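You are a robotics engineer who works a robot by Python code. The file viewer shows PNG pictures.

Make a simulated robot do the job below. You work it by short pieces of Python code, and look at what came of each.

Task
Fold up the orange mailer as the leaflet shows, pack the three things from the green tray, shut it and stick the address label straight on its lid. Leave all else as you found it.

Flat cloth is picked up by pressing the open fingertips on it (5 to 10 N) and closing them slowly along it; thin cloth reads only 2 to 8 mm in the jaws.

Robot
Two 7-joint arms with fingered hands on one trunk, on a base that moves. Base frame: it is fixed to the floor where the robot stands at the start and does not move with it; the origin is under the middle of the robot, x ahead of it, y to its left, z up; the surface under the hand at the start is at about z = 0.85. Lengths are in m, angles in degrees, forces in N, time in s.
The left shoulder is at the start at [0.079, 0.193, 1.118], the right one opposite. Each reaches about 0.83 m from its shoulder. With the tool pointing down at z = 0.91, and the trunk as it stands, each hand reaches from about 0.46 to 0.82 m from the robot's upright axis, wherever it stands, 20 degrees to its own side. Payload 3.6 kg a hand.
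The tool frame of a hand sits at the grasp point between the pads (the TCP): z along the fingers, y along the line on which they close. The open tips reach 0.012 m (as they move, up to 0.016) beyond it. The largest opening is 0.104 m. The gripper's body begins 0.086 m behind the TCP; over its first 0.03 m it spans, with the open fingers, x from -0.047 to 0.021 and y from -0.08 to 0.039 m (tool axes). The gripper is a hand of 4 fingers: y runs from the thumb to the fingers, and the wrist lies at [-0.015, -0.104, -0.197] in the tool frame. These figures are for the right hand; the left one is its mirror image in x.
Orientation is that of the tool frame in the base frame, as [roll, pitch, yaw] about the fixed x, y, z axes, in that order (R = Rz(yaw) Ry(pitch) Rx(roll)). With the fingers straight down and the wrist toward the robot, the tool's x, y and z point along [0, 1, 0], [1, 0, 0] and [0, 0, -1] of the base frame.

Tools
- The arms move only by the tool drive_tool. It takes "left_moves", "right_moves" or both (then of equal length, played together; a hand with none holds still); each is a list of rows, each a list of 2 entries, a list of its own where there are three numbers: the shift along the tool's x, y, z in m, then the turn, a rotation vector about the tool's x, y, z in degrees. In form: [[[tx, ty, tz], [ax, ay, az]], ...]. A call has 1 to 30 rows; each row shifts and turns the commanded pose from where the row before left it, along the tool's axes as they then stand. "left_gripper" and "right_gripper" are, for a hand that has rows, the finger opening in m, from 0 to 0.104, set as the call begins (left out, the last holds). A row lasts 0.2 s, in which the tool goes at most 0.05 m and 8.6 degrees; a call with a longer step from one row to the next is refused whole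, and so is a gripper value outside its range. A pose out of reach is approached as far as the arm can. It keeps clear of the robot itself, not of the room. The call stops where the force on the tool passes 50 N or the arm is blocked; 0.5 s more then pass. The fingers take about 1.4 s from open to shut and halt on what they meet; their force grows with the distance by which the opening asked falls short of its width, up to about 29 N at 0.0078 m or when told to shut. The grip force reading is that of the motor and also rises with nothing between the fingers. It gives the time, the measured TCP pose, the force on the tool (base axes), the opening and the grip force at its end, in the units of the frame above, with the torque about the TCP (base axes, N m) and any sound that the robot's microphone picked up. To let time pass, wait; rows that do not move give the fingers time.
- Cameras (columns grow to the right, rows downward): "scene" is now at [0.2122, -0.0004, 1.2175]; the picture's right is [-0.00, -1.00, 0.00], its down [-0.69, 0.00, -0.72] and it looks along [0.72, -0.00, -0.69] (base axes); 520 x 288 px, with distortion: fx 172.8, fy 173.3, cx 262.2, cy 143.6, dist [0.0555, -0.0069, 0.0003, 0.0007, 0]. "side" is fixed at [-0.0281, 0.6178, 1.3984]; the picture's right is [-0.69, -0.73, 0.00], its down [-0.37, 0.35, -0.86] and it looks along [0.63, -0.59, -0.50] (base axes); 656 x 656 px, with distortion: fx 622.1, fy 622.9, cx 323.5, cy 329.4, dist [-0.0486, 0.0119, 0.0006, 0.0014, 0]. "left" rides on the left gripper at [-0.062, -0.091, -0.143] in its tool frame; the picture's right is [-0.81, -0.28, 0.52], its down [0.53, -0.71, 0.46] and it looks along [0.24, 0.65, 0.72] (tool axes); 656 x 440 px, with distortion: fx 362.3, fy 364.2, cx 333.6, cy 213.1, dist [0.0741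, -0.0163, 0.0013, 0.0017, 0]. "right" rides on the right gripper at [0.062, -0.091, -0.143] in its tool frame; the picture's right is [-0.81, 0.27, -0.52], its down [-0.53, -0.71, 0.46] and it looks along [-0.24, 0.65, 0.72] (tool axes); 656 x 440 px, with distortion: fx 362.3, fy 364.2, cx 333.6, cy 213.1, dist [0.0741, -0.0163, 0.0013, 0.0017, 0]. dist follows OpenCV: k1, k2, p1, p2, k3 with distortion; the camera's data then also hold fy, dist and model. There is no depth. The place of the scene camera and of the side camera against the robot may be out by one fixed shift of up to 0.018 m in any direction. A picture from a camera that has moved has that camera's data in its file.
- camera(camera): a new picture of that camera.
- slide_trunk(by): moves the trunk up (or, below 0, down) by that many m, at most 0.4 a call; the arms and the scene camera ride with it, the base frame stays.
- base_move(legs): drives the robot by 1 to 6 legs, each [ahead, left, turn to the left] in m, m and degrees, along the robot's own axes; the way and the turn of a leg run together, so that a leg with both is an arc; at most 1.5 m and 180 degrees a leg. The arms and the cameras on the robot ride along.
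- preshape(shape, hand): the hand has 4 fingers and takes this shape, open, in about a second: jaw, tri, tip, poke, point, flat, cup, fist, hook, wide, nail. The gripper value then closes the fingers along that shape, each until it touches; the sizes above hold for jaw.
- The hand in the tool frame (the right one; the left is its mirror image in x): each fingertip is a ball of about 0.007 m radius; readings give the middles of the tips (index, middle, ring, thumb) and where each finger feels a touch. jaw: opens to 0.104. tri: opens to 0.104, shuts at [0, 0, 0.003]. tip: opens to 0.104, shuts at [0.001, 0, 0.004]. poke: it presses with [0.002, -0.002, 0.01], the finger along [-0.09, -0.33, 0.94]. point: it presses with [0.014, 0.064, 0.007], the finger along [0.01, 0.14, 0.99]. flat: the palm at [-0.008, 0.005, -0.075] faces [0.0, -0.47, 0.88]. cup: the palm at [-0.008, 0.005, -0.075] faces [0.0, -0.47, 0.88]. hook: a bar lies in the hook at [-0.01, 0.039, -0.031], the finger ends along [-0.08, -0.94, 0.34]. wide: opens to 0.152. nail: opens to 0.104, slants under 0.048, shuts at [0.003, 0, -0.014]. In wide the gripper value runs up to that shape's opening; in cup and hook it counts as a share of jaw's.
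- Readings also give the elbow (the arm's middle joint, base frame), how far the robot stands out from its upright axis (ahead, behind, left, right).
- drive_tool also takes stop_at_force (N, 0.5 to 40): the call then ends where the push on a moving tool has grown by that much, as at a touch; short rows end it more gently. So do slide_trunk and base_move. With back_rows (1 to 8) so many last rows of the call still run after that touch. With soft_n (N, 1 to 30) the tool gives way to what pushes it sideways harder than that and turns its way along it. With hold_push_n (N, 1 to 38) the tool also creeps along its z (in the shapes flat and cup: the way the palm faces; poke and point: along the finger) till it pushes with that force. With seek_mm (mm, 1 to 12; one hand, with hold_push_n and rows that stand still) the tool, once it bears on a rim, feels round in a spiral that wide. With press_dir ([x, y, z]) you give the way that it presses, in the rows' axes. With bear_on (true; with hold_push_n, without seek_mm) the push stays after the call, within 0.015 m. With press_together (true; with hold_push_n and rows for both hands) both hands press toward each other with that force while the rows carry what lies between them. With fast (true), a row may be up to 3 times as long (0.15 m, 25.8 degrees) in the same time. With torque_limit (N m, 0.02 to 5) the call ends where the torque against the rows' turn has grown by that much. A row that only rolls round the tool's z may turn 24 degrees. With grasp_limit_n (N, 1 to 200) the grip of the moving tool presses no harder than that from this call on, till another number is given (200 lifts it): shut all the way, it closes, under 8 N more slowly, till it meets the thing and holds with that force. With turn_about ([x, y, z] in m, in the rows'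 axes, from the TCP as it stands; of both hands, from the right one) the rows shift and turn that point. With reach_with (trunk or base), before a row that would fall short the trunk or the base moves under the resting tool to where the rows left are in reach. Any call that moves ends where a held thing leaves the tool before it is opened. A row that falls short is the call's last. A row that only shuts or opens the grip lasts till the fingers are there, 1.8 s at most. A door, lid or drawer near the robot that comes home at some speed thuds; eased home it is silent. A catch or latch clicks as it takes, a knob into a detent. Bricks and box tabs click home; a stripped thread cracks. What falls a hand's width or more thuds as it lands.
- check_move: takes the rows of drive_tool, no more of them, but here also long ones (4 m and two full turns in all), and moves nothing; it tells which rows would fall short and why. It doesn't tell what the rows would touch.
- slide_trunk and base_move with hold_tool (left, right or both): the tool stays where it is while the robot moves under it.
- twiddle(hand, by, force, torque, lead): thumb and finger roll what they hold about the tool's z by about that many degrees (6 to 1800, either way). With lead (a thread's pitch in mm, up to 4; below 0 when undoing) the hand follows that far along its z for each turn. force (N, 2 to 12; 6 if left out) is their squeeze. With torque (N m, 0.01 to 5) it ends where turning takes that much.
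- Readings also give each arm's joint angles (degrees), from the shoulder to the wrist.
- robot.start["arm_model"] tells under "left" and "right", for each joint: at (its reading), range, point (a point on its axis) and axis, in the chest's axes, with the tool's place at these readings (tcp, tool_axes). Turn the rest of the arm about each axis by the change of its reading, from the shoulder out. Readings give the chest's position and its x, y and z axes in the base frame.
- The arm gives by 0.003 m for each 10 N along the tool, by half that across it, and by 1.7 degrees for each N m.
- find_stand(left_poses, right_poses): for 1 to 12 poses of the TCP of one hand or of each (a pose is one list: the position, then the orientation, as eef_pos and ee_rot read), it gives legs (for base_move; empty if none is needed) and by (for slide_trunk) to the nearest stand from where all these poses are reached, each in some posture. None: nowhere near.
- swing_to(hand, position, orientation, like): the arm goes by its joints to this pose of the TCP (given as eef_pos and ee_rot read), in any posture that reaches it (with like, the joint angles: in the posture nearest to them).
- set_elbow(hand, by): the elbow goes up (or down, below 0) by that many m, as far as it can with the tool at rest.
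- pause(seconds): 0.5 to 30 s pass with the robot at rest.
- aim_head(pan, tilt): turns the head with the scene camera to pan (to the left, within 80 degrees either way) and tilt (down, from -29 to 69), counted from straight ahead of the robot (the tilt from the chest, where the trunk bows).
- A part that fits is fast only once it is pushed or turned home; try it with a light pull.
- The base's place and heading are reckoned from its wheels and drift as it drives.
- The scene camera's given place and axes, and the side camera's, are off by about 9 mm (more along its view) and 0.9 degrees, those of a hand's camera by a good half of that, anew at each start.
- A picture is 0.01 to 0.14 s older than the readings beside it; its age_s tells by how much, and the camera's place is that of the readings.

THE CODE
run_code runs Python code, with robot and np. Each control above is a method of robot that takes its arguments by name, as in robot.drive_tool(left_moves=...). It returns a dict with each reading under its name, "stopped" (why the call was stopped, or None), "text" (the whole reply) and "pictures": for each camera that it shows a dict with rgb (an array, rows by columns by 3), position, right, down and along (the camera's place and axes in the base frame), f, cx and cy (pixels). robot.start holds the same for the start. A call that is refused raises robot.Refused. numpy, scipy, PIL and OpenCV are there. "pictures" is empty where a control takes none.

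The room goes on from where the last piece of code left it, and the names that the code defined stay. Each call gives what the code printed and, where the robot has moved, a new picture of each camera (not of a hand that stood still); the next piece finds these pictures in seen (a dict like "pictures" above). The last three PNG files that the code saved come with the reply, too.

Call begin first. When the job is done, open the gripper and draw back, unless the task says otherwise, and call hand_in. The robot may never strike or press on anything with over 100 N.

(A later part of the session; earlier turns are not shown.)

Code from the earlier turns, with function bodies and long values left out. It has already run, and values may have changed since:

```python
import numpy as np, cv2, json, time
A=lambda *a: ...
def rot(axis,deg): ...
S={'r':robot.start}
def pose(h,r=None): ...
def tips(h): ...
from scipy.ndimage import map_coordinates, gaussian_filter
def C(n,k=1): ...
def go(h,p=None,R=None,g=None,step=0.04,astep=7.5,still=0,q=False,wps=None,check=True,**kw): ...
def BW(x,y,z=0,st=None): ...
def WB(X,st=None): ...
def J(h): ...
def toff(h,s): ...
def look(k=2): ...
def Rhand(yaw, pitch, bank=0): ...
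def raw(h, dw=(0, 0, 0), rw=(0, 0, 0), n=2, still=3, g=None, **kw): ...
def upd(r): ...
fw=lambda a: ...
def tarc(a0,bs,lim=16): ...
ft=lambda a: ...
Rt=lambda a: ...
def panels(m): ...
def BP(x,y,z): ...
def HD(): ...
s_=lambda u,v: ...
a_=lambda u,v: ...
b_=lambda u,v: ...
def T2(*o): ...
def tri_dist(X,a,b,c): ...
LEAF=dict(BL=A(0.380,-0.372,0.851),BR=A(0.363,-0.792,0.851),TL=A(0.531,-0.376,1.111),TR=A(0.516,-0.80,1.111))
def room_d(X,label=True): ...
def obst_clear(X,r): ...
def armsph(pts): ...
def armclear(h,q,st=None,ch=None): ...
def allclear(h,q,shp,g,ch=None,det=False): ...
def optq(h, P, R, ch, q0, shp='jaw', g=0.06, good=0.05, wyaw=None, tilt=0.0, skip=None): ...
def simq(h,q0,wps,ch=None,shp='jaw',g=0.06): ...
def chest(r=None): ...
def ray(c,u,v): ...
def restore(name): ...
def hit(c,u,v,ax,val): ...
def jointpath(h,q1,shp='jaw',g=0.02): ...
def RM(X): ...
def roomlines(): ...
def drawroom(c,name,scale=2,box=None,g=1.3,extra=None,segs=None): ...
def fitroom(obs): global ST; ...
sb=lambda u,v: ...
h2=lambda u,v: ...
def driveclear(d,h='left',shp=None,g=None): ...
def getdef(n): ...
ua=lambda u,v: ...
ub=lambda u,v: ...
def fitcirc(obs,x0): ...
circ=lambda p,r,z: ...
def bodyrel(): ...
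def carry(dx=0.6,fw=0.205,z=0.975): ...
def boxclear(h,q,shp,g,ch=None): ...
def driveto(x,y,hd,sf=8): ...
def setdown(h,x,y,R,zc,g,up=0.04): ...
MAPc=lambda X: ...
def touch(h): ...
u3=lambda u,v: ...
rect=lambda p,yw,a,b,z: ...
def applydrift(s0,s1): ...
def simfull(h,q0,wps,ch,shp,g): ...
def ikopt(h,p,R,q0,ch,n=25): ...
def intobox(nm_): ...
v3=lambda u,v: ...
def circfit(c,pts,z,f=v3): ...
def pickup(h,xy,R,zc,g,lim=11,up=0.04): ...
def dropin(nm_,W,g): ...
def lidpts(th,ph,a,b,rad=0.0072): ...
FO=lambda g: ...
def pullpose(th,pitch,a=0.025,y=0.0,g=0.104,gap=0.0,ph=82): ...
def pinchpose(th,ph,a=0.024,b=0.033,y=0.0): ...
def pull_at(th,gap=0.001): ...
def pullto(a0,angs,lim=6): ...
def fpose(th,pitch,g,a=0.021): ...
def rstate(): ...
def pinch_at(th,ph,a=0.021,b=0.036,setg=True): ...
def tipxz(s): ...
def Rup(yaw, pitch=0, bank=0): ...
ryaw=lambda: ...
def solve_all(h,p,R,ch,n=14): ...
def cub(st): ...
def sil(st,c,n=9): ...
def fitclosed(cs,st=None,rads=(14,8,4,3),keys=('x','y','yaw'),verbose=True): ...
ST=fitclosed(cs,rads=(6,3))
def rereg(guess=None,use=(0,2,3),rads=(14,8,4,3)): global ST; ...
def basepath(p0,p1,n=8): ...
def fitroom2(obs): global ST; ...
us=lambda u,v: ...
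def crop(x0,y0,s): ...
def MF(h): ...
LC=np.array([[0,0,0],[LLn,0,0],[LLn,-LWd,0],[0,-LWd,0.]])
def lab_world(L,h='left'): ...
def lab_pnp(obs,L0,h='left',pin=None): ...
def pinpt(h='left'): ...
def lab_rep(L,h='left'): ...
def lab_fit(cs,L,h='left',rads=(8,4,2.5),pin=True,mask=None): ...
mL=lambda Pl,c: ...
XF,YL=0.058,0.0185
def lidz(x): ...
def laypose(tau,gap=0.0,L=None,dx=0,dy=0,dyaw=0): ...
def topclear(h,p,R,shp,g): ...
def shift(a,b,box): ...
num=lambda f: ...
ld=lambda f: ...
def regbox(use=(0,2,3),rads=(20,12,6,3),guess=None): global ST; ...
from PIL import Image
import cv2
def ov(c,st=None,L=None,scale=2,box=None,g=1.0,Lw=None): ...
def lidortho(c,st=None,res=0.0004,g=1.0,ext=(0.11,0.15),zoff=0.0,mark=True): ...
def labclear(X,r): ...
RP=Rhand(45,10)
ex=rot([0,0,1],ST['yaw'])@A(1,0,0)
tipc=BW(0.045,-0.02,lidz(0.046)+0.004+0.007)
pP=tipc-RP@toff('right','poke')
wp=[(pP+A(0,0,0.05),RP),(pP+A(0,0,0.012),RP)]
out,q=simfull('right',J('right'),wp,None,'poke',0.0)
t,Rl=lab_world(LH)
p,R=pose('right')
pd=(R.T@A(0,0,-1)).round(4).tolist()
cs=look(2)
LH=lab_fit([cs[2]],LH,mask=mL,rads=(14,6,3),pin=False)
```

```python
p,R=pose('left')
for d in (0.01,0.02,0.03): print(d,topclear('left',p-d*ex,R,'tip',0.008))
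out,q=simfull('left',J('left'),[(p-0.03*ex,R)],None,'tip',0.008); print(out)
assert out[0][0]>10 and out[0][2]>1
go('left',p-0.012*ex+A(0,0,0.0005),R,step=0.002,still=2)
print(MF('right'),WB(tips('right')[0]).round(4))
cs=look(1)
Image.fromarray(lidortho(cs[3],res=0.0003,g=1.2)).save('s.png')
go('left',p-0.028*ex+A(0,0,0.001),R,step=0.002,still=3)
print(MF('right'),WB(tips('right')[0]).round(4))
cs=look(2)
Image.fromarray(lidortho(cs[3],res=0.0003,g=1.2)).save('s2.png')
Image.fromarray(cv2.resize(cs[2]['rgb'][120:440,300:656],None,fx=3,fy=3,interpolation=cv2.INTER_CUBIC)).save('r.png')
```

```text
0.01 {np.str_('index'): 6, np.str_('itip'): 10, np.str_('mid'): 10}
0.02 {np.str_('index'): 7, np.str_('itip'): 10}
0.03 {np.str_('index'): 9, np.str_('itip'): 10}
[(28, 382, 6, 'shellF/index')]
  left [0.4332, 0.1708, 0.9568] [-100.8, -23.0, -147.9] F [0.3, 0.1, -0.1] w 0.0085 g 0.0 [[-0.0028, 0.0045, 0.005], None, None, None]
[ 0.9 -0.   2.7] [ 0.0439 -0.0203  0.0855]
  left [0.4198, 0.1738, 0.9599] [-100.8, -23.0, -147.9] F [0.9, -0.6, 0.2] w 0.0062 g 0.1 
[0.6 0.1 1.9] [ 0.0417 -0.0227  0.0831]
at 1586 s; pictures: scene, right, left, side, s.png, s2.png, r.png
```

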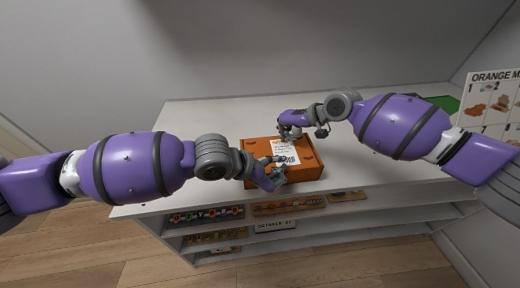

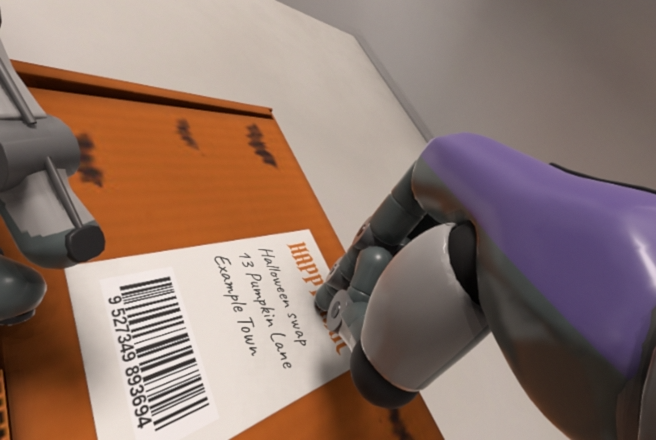

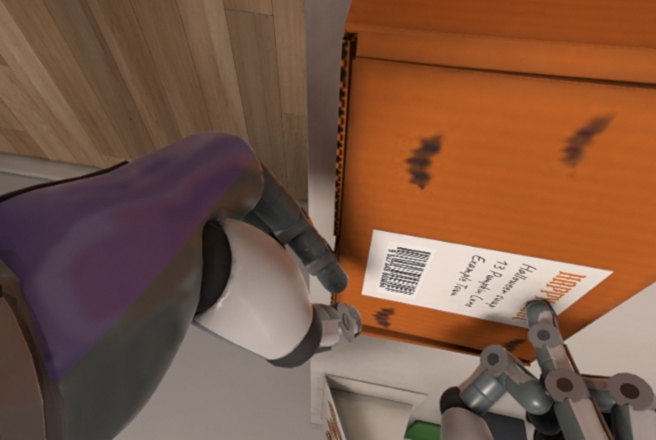

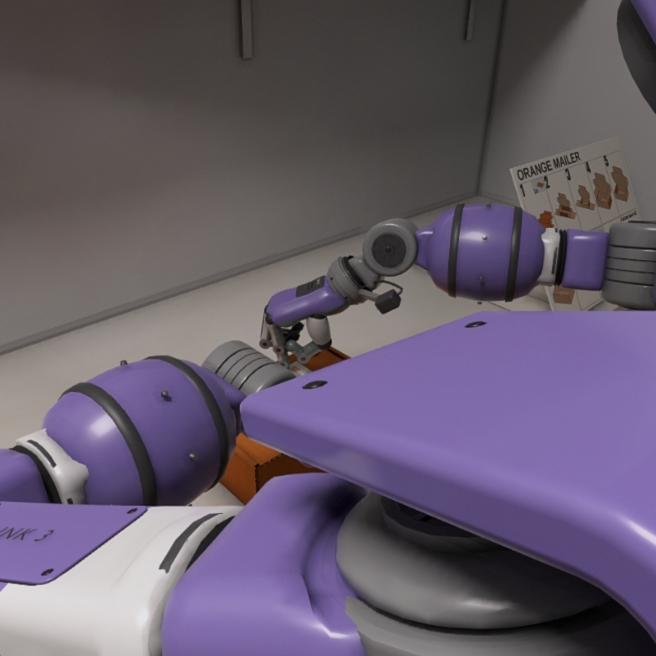

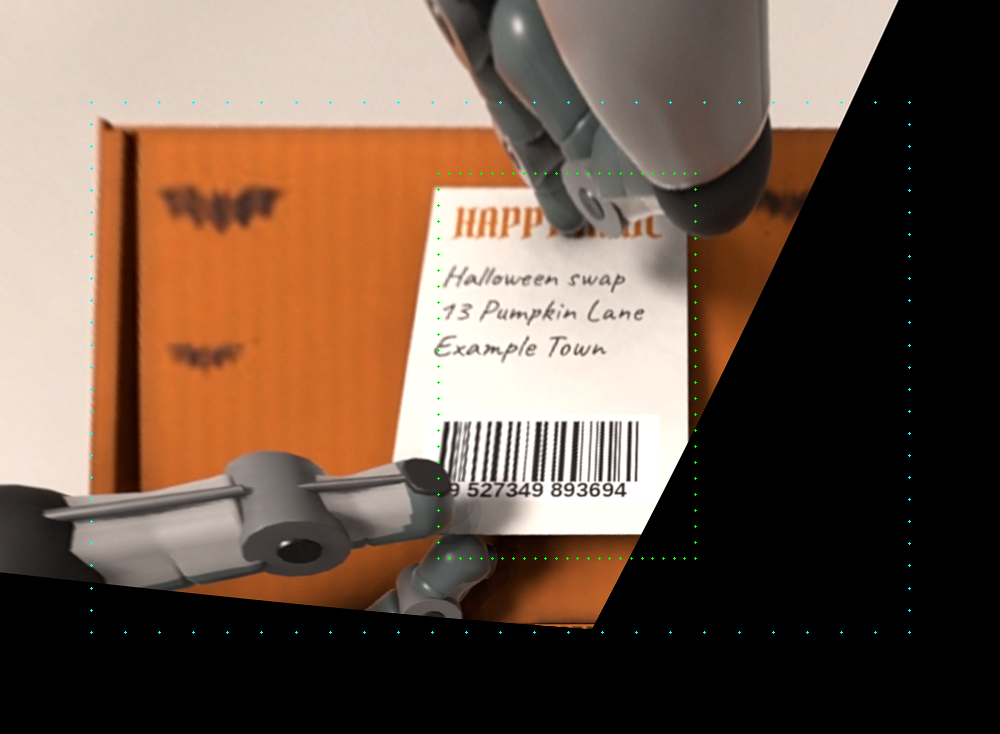

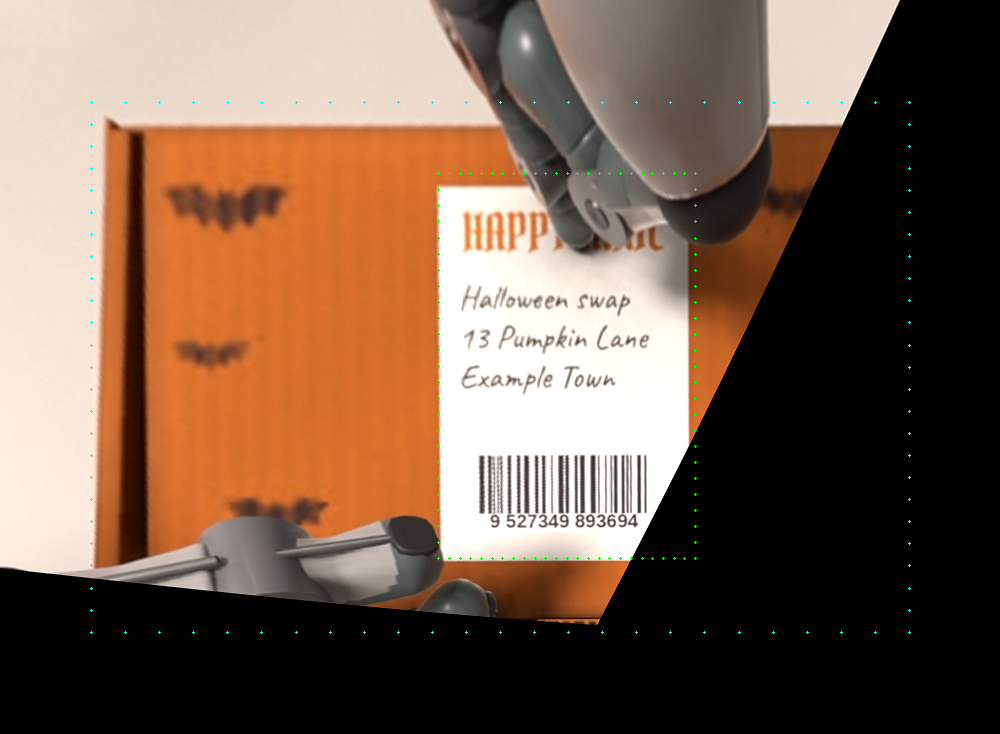

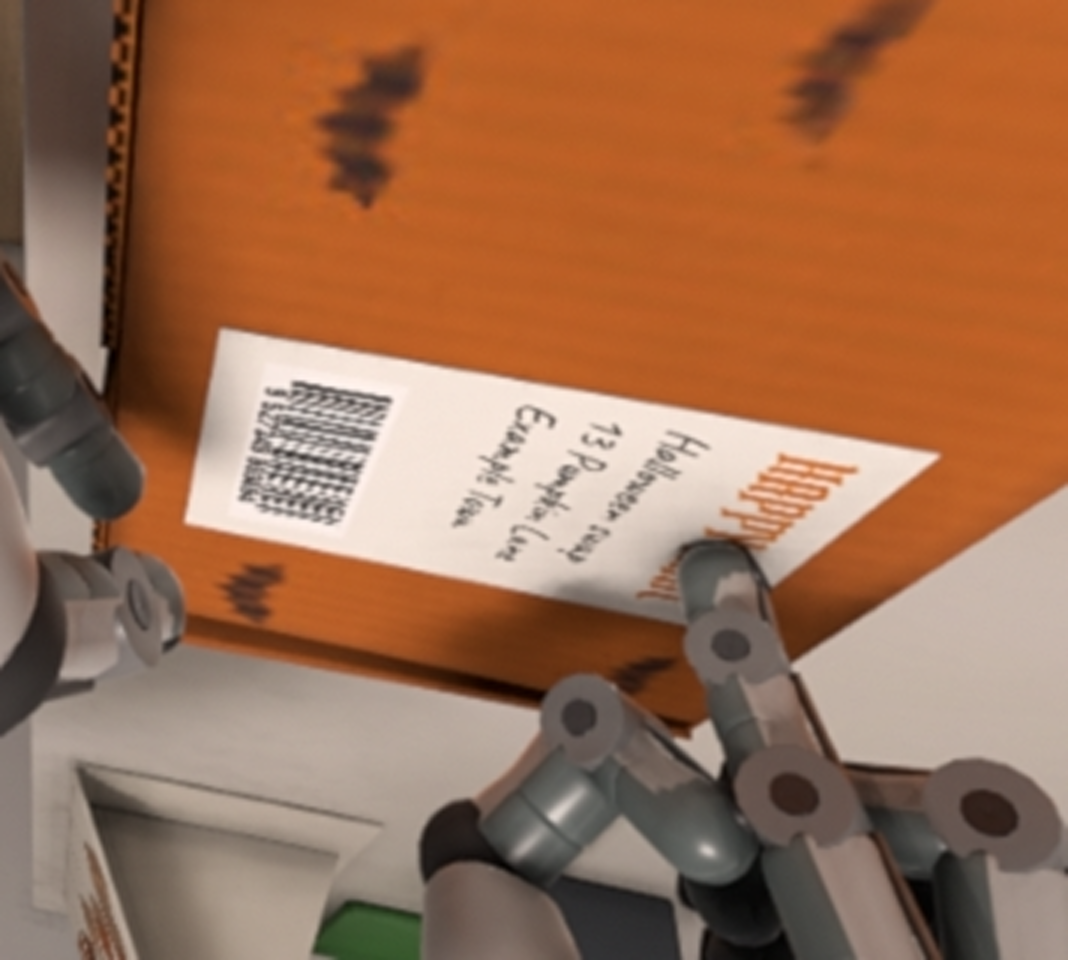

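```python
p,R=pose('left'); ey=rot([0,0,1],ST['yaw'])@A(0,1,0)
wp=[(p+A(0,0,0.03)-0.005*ex,R),(p+A(0,0,0.06)+0.10*ey+0.0*ex,R)]
out,q=simfull('left',J('left'),wp,None,'tip',0.008); print(out)
assert min(o[0] for o in out)>10 and min(o[2] for o in out)>1
go('left',wps=wp,step=0.012,still=1)
print(MF('right'),WB(tips('right')[0]).round(4))
r=raw('right',dw=(0,0,0),n=1,still=8,hold_push_n=7,press_dir=pd)
print(MF('right'),WB(tips('right')[0]).round(4)); print(S['r']['text'][-700:])
cs=look(2)
Image.fromarray(lidortho(cs[3],res=0.0003,g=1.2)).save('s.png')
```

```text
[(30, 372, 20, 'shellF/index'), (17, 346, 45, 'shellF/index')]
  left [0.4253, 0.2737, 1.0208] [-101.0, -22.7, -147.2] F [0.2, 0.6, -0.5] w 0.0062 g 0.0 
[0.6 0.1 1.9] [ 0.0436 -0.019   0.0831]
w 0.0 g 0.1 F [1.5 0.6 5.9] {}
[1.5 0.6 5.9] [ 0.0463 -0.0196  0.084 ]
ipper_width: 0.0
right_grip_force: 0.1
right_shape: poke
right_fingertips: [[0.0015, 0.0021, 0.003], [-0.0088, -0.0044, -0.0472], [-0.0248, -0.0078, -0.0557], [0.0057, -0.0041, -0.0412]]
right_touch: [[0.0049, 0.0039, 0.0107], -, -, -]
right_joint angles: [85.4, 34.0, -74.4, 75.9, 85.8, -41.1, -21.7]
right_elbow: [0.1728, -0.0696, 1.1426]
right joints allow a turn about the tool's z of: [160.0, -50.0]
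trunk travel left (down, up): [-0.474, 0.063]
robot x, y, heading: [-0.0429, 0.3343, -12.7]
stands out: [0.655, 0.26, 0.506, 0.418]
chest position: [-0.0163, 0.3265, 1.2539]
chest axes: [[0.9168, -0.2086, -0.3404], [0.2218, 0.9751, -0.0001], [0.332, -0.0754, 0.9403]]
head pan, tilt: [0.0, 45.0]
at 1591 s; pictures: scene, left, side, s.png
```

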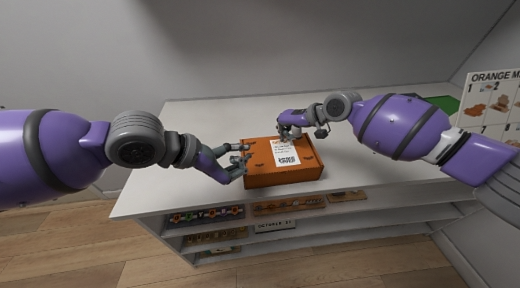

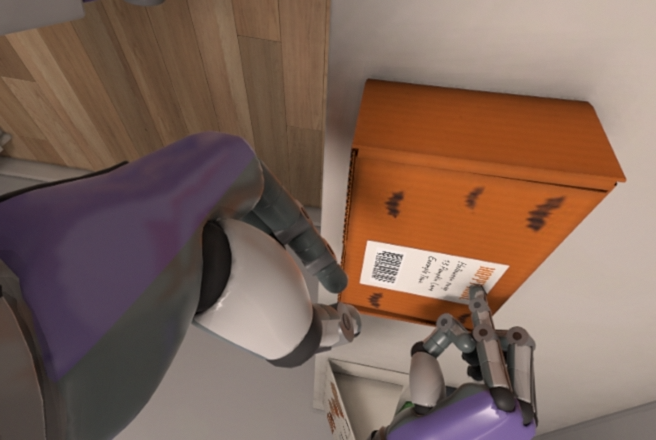

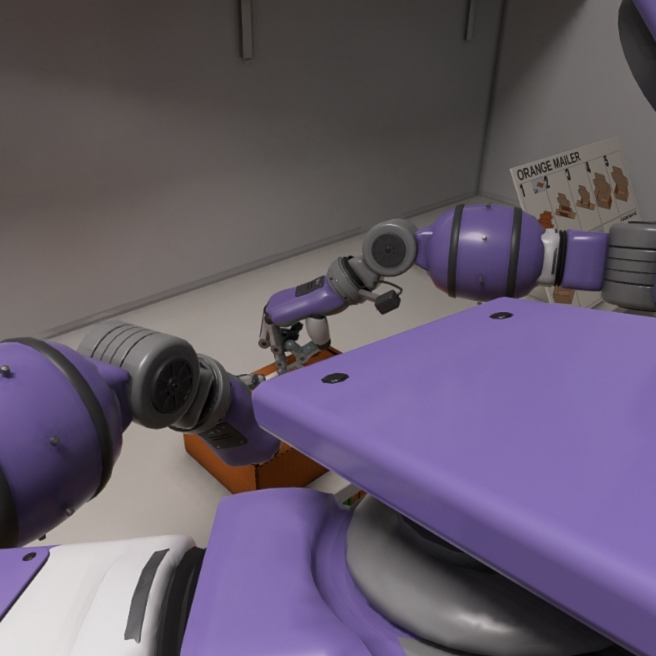

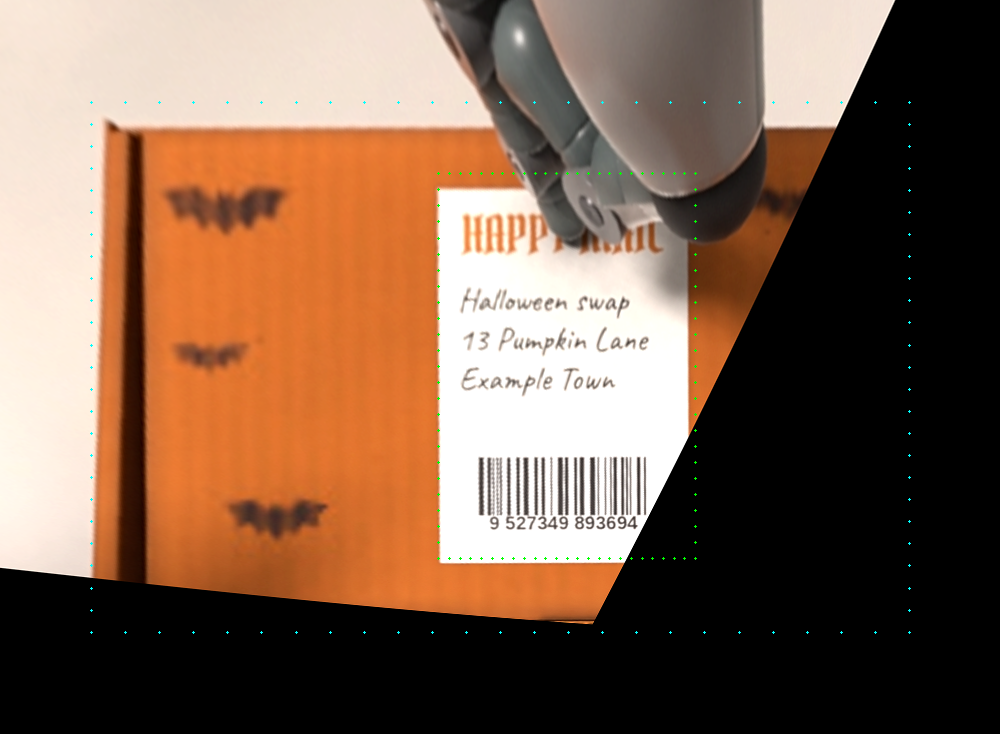

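```python
def pressat(x,y,Fn=7,hold=7):
    p,R=pose('right'); tz=WB(tips('right')[0])[2]
    up=p+A(0,0,max(0,lidz(0.05)+0.007+0.010-tz))
    tgt=BW(x,y,lidz(0.05)+0.007+0.010)-RP@toff('right','poke'); low=BW(x,y,lidz(x)+0.007+0.002)-RP@toff('right','poke')
    out,q=simfull('right',J('right'),[(up,RP),(tgt,RP),(low,RP)],None,'poke',0.0); assert min(o[0] for o in out)>10
    go('right',wps=[(up,RP),(tgt,RP)],step=0.015,q=True)
    go('right',low,RP,step=0.005,q=True,still=1)
    pd=(pose('right')[1].T@A(0,0,-1)).round(4).tolist()
    raw('right',dw=(0,0,0),n=1,still=hold,hold_push_n=Fn,press_dir=pd)
    print('  at',WB(tips('right')[0]).round(4),'sink %.1f'%(1000*(lidz(x)+0.007-WB(tips('right')[0])[2])),touch('right'),S['r'].get('sound'),S['r']['stopped'])
print([k for k in S['r'] if 'sou' in k or 'hear' in k or 'mic' in k])
pressat(0.0,-0.02,7,9)
pressat(-0.042,-0.02,6,9)
cs=look(2)
Image.fromarray(lidortho(cs[2],res=0.0003,g=1.0)).save('s.png')
```

```text
['heard']
w 0.0 g 0.0 F [-1.   0.1  6. ] {}
  at [-0.0019 -0.0199  0.081 ] sink 0.8 [[0.0054, 0.0032, 0.0107], None, None, None] None None
w 0.0 g 0.0 F [-0.2 -0.6  5.1] {}
  at [-0.0442 -0.0219  0.0817] sink -1.1 [[0.0057, -0.0012, 0.0104], None, None, None] None None
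at 1600 s; pictures: scene, right, side, s.png
```

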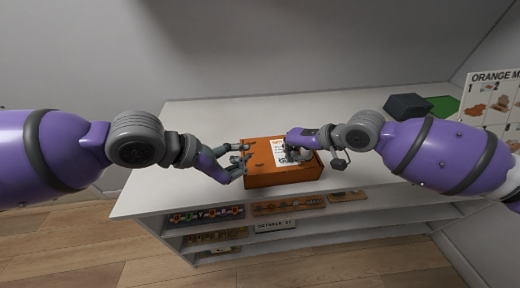

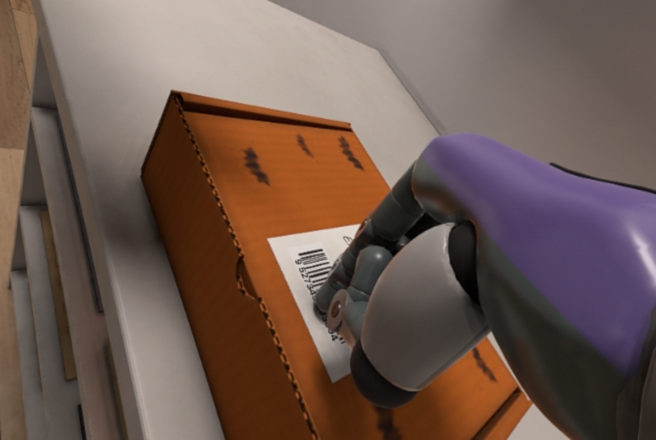

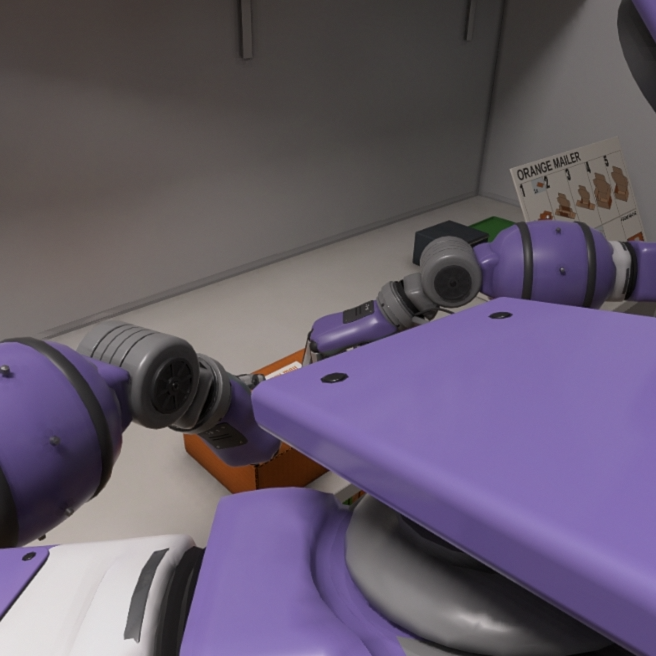

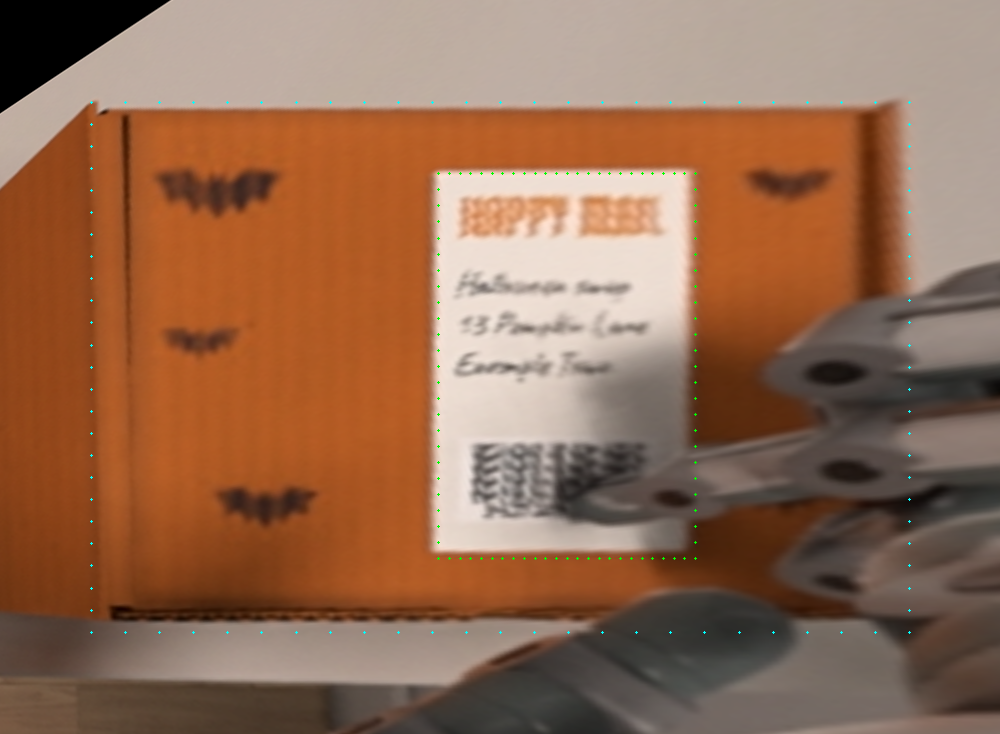

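```python
for x,y in [(-0.046,-0.047),(-0.046,0.008),(0.0,0.008),(0.046,0.008),(0.046,-0.047),(0.0,-0.047)]:
    pressat(x,y,9,9); 
    if S['r'].get('heard'): print('heard',S['r']['heard'])
cs=look(2)
Image.fromarray(lidortho(cs[2],res=0.0003,g=1.0)).save('s.png')
```

```text
w 0.0 g 0.0 F [-0.4 -0.5  7.9] {}
  at [-0.0471 -0.0476  0.0797] sink 0.8 [[0.0046, 0.0027, 0.0117], None, None, None] None None
heard click, click
w 0.0 g 0.1 F [ 0.1 -0.9  7.7] {}
  at [-0.0472  0.0054  0.0787] sink 1.7 [[0.0049, 0.0023, 0.0107], None, None, None] None None
heard click, click
w 0.0 g 0.1 F [-0.7  0.2  8.2] {}
  at [-0.0012  0.0077  0.0808] sink 0.9 [[0.0047, 0.0025, 0.012], None, None, None] None None
heard click, click
w 0.0 g 0.0 F [-0.8  0.3  7.5] {}
  at [0.046  0.007  0.0832] sink -0.1 [[0.0051, 0.0025, 0.0115], None, None, None] None None
heard click, click
w 0.0 g 0.2 F [-1.   0.8  7.9] {}
  at [ 0.0445 -0.0472  0.0828] sink 0.3 [[0.0047, 0.0026, 0.011], None, None, None] None None
heard click, click
w 0.0 g 0.1 F [ 0.1 -1.2  8. ] {}
  at [-0.0018 -0.048   0.0815] sink 0.2 [[0.0046, 0.0034, 0.0108], None, None, None] None None
heard click, click
at 1627 s; pictures: scene, right, side, s.png
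```

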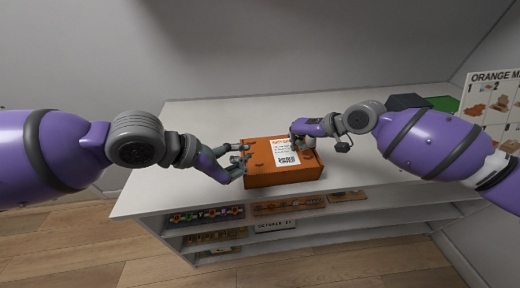

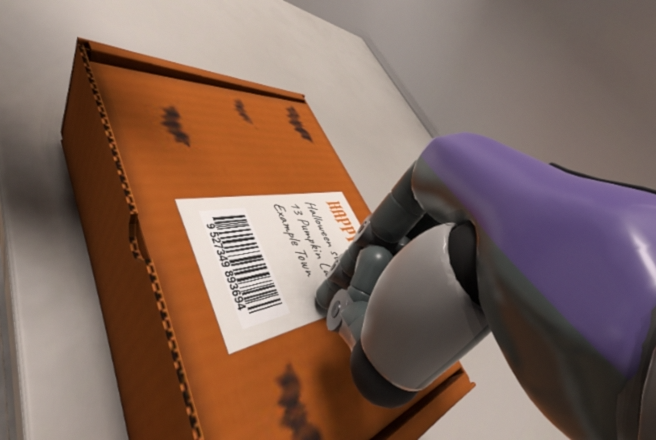

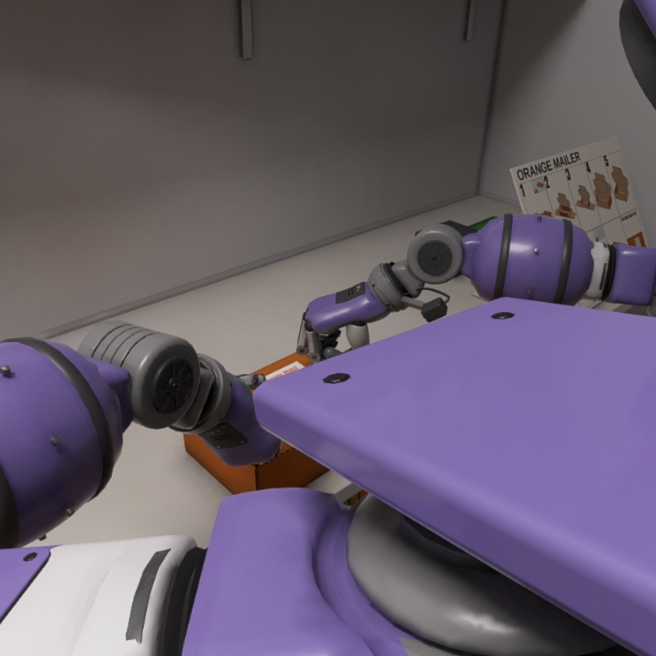

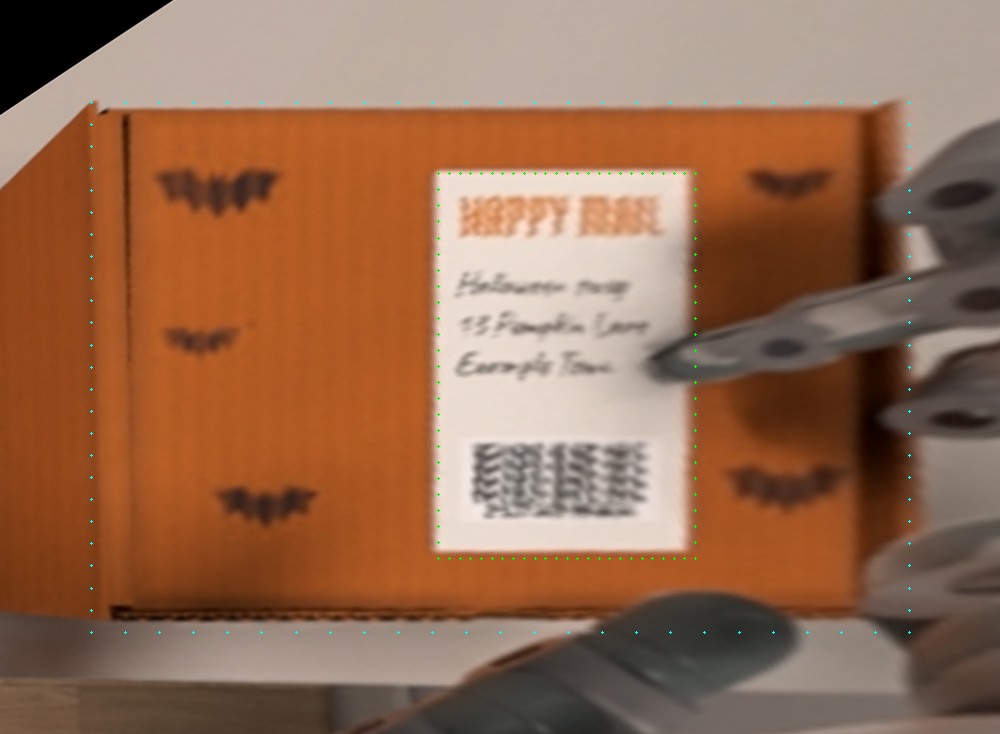

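```python
print('heard' in S['r']['text'], S['r']['text'][:600])
r=robot.pause(seconds=0.5); print('heard' in r, r.get('heard'))
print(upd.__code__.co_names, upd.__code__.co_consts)
```

```text
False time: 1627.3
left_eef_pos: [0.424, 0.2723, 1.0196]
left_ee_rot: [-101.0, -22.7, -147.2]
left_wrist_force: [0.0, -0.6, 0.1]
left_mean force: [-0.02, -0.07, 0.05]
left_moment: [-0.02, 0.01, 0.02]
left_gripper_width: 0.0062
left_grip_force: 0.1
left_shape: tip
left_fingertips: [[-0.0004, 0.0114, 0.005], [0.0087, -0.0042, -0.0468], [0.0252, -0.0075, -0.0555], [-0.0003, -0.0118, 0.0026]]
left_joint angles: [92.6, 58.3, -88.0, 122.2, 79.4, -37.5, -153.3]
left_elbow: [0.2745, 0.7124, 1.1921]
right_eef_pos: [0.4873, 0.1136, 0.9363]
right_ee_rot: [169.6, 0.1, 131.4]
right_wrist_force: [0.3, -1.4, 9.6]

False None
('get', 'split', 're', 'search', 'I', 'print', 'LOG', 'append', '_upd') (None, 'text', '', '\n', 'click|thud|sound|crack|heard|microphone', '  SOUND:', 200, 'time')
at 1628 s; pictures: scene, side
```

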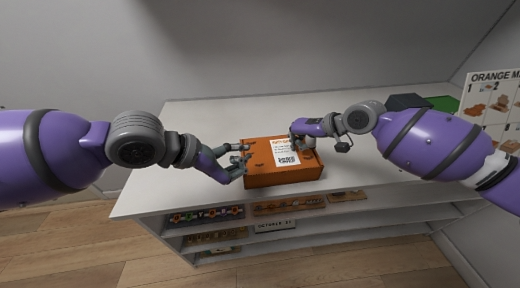

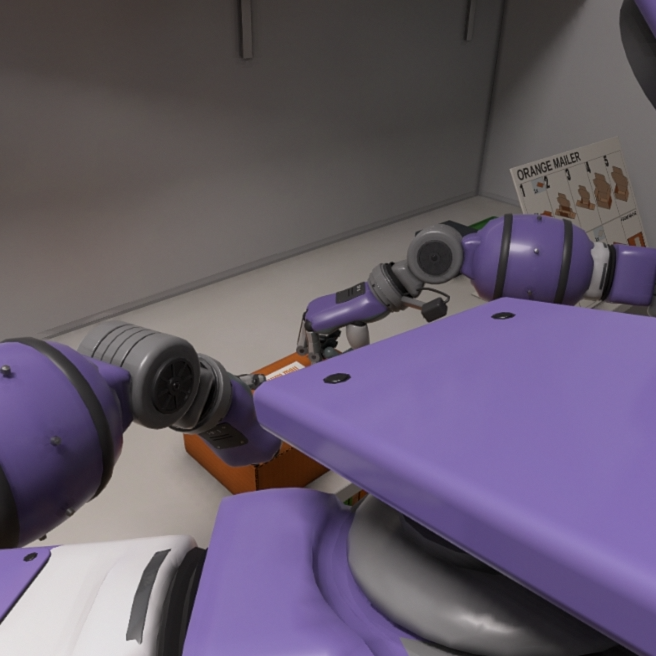

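```python
def labmeas(c):
    im=lidortho(c,res=0.0003,mark=False).astype(float); B_=gaussian_filter(im[...,2],1.0); O_=gaussian_filter(im[...,0]-im[...,2],1.0)
    def edge(I,rows,c0,c1,sg,ax):
        o=[]
        for r_ in rows:
            pr=(I[r_,c0:c1] if ax==1 else I[c0:c1,r_]); g_=np.gradient(pr)*sg; j=np.argmax(g_)
            if 0<j<len(g_)-1: o.append((r_,c0+j+0.5*(g_[j-1]-g_[j+1])/(g_[j-1]-2*g_[j]+g_[j+1])))
        o=np.array(o); k=np.polyfit(o[:,0],o[:,1],1); return round(np.median(o[:,1])*0.3,2),round(np.degrees(np.arctan(k[0])),2)
    return dict(labL=edge(B_,range(190,530,5),400,455,1,1),labF=edge(B_,range(450,600,5),145,190,1,0),lidB=edge(O_,range(150,600,5),85,130,1,0),lidL=edge(gaussian_filter(im[...,0],1),range(130,330,5),120,145,1,1))
pressat(0.0,-0.024,2.5,6)
c0_=C('left',3); print(labmeas(c0_))
pd=(pose('right')[1].T@A(0,0,-1)).round(4).tolist()
for i in range(2):
    raw('right',dw=tuple(0.004*ey),n=4,still=3,hold_push_n=2.5,press_dir=pd)
    print(WB(tips('right')[0]).round(4),MF('right')); print(labmeas(C('left',3)))
cs=look(2)
Image.fromarray(lidortho(cs[2],res=0.0003,g=1.0)).save('s.png')
```

```text
w 0.0 g 0.1 F [-0.4 -0.2  2. ] {}
  at [-0.0016 -0.0265  0.0826] sink -0.9 [[0.0052, 0.003, 0.0108], None, None, None] None None
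{'labL': (np.float64(130.07), np.float64(-0.18)), 'labF': (np.float64(51.09), np.float64(-0.18)), 'lidB': (np.float64(32.7), np.float64(-0.06)), 'lidL': (np.float64(39.01), np.float64(0.57))}
w 0.0 g 0.1 F [1.  0.2 2.2] {}
[-0.0065 -0.0262  0.0815] [1.  0.2 2.2]
{'labL': (np.float64(130.0), np.float64(-0.25)), 'labF': (np.float64(51.05), np.float64(-0.19)), 'lidB': (np.float64(32.65), np.float64(-0.04)), 'lidL': (np.float64(38.92), np.float64(0.57))}
w 0.0 g 0.0 F [-0.7 -0.6  2.7] {}
[-0.0049 -0.021   0.0822] [-0.7 -0.6  2.7]
{'labL': (np.float64(130.04), np.float64(-0.27)), 'labF': (np.float64(51.03), np.float64(-0.25)), 'lidB': (np.float64(32.65), np.float64(-0.06)), 'lidL': (np.float64(39.03), np.float64(0.59))}
at 1634 s; pictures: scene, right, side, s.png
```

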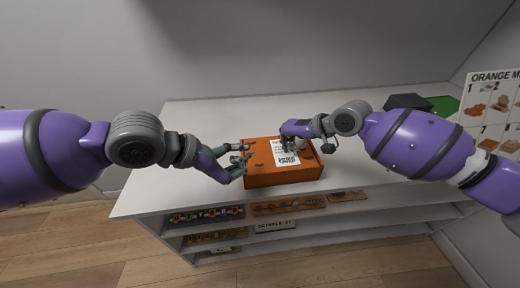

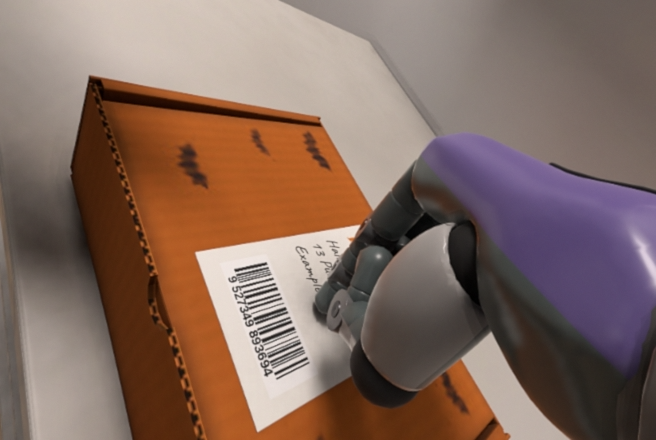

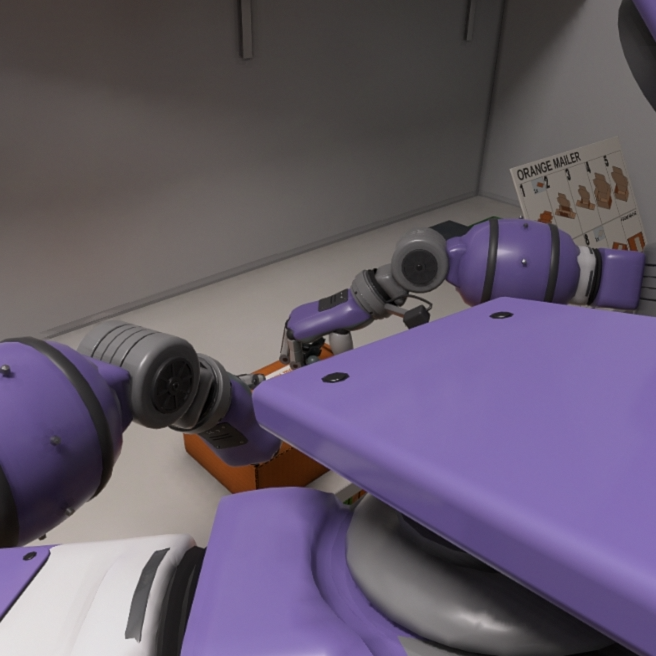

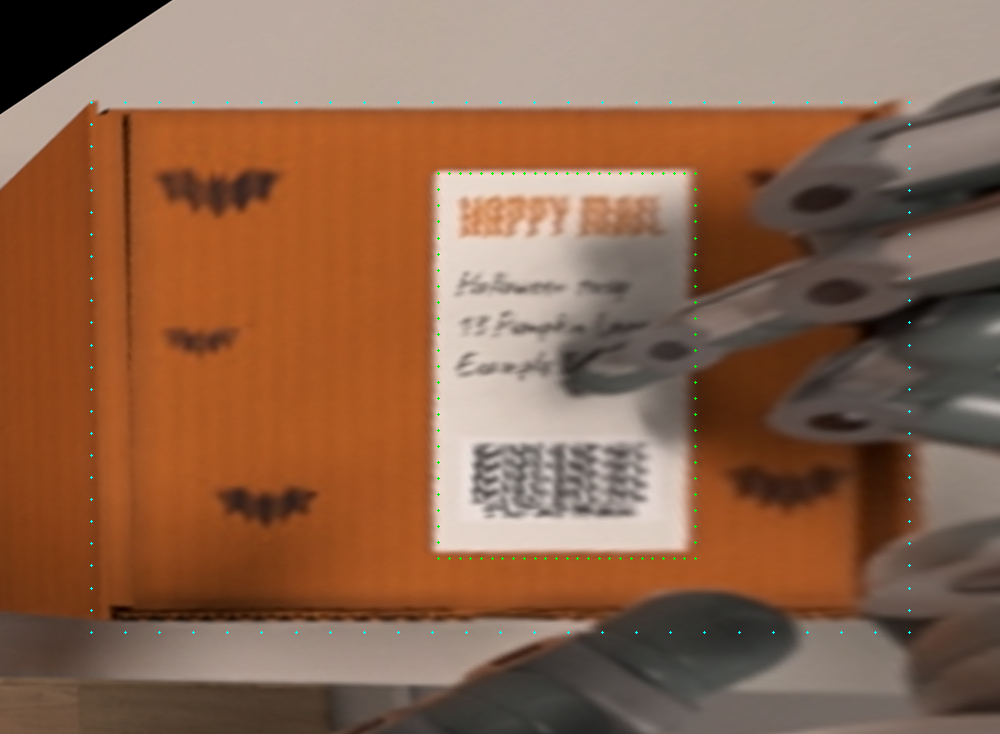

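```python
for y in (-0.02,0.004,-0.044):
    pressat(0.047,y,5,5)
    pd=(pose('right')[1].T@A(0,0,-1)).round(4).tolist()
    raw('right',dw=tuple(-0.093*ex+A(0,0,-0.0026)),n=16,still=2,hold_push_n=5,press_dir=pd)
    print(WB(tips('right')[0]).round(4),MF('right')); m=labmeas(C('left',2)); print(m)
    if abs(m['labL'][0]-130.05)>2 or abs(m['labF'][0]-51.05)>2: break
p,R=pose('right'); go('right',p+A(0,0,0.03),R,step=0.01,still=1)
cs=look(2)
Image.fromarray(lidortho(cs[2],res=0.0003,g=1.0)).save('s.png')
import os; print(sorted(f for f in os.listdir('.') if f.endswith('.png')))
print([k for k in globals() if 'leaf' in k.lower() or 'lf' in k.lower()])
```

```text
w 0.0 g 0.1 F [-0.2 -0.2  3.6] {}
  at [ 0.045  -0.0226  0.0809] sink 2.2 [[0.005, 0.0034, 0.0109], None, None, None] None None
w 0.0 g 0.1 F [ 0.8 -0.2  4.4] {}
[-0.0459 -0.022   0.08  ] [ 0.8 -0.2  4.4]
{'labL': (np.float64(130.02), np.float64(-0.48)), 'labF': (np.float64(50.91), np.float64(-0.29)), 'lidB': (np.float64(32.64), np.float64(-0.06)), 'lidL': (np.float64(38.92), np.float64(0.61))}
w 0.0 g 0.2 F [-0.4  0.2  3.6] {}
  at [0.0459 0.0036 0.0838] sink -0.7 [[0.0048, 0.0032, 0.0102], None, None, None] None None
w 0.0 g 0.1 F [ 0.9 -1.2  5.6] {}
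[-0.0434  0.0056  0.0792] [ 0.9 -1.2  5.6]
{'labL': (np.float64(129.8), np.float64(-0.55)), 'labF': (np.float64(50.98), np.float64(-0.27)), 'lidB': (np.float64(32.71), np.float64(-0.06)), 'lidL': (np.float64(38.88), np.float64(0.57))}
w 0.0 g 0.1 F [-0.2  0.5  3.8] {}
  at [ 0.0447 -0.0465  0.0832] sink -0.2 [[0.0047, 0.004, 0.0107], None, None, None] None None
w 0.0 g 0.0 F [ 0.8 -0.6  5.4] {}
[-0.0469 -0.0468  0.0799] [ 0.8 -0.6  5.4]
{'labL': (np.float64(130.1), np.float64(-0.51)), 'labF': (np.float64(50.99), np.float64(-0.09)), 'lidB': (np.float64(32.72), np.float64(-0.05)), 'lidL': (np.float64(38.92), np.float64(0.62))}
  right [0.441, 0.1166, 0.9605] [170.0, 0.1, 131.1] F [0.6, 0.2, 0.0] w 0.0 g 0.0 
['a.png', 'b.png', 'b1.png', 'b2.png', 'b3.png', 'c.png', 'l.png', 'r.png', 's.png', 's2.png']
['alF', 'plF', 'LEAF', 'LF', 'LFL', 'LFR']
at 1660 s; pictures: scene, right, side, s.png
```

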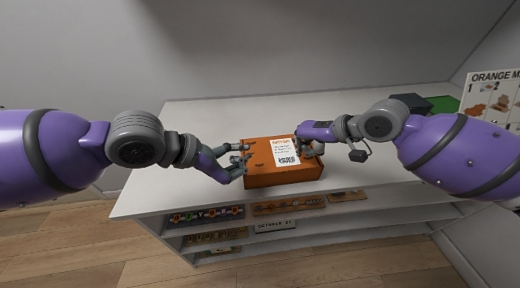

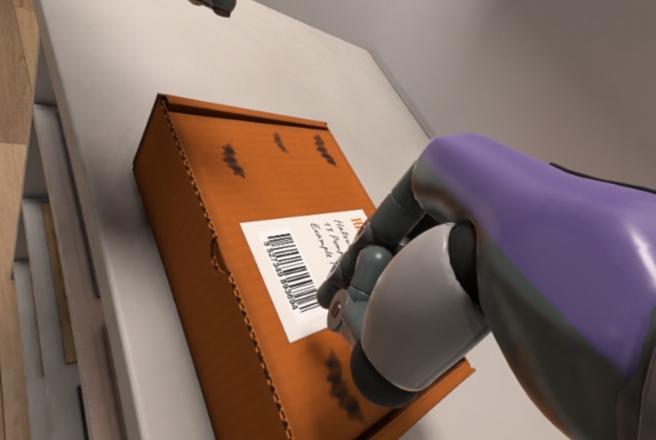

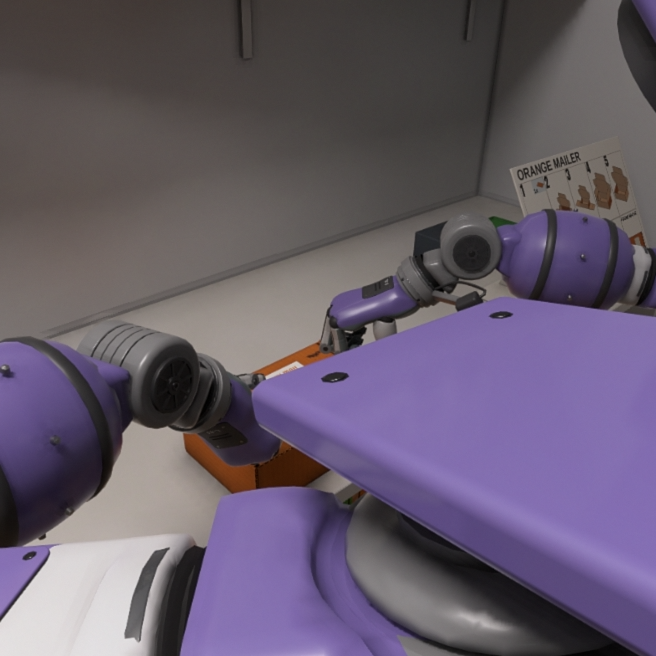

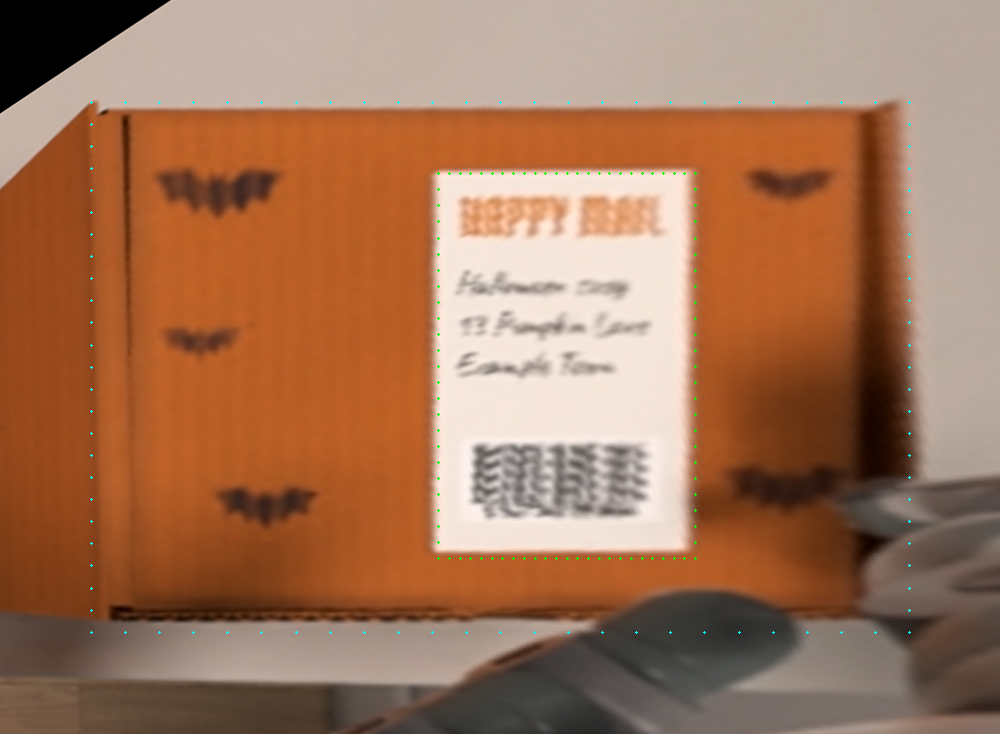

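```python
print(type(LEAF), getattr(LEAF,'shape',None), (list(LEAF.keys()) if isinstance(LEAF,dict) else str(LEAF)[:200]))
for pit in (20,25,30,35,40):
    R=Rhand(45,pit); p=BW(0.0,-0.024,lidz(0)+0.007)-R@toff('right','poke')
    out,q=simfull('right',J('right'),[(p+A(0,0,0.02),R),(p,R)],None,'poke',0.0)
    print(pit,topclear('right',p,R,'poke',0.0),out,(R.T@A(0,0,-1)).round(2))
pics=[(k,v) for k,v in globals().items() if isinstance(v,dict) and 'rgb' in v]
print([(k,v.get('name'),np.round(v['position'],2).tolist()) for k,v in pics][:80])
```

```text
<class 'dict'> None ['BL', 'BR', 'TL', 'TR']
20 {np.str_('itip'): -1, np.str_('index'): 11, np.str_('thumb'): 14} [(43, 347, 22, 'lid/itip'), (51, 345, 2, 'lid/itip')] [ 0.   -0.34  0.94]
25 {np.str_('itip'): -1, np.str_('thumb'): 11, np.str_('index'): 11, np.str_('thtip'): 12} [(43, 343, 22, 'lid/itip'), (51, 341, 2, 'lid/itip')] [ 0.   -0.42  0.91]
30 {np.str_('itip'): -1, np.str_('thumb'): 9, np.str_('thtip'): 10, np.str_('index'): 11} [(43, 339, 22, 'lid/itip'), (51, 337, 2, 'lid/itip')] [ 0.   -0.5   0.87]
35 {np.str_('itip'): -1, np.str_('thumb'): 6, np.str_('thtip'): 7, np.str_('thbase'): 10, np.str_('index'): 11} [(43, 336, 22, 'lid/itip'), (52, 335, 2, 'lid/itip')] [ 0.   -0.57  0.82]
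40 {np.str_('itip'): -1, np.str_('thumb'): 3, np.str_('thbase'): 4, np.str_('thtip'): 4, np.str_('index'): 10} [(42, 334, 22, 'lid/itip'), (54, 333, 2, 'lid/itip')] [ 0.   -0.64  0.77]
[('v', None, [-0.03, 0.62, 1.4]), ('c', 'right', [0.18, 0.04, 1.17]), ('c1', 'left', [0.58, -0.29, 1.01]), ('side0', None, [-0.03, 0.62, 1.4]), ('right0', None, [0.08, -0.34, 1.19]), ('scene1', None, [-0.03, -0.24, 1.23]), ('cA', 'left', [0.61, -0.52, 1.12]), ('cB', 'left', [0.61, -0.57, 1.09]), ('cC', 'left', [0.68, -0.55, 1.09]), ('cr', 'right', [-0.46, -0.25, 0.83]), ('cs_', 'scene', [0.08, 0.21, 1.21]), ('sc', 'scene', [0.14, -0.24, 1.35]), ('sd', 'side', [0.01, 0.62, 1.41]), ('V1', 'left', [0.52, -0.12, 1.11]), ('V2', 'left', [0.6, -0.24, 1.07]), ('V3', 'left', [0.56, -0.23, 1.01]), ('Sc', 'scene', [0.16, -0.29, 1.3]), ('Sa', 'scene', [-0.1, -0.12, 1.5]), ('Sb', 'scene', [0.16, -0.14, 1.43]), ('Lb', 'left', [0.62, -0.12, 1.12]), ('Lc', 'left', [0.62, -0.32, 1.12]), ('cC_', None, [0.21, -0.57, 1.17]), ('c0_', 'left', [0.45, 0.44, 1.1])]
at 1660 s; pictures: none, as the robot has not moved
```

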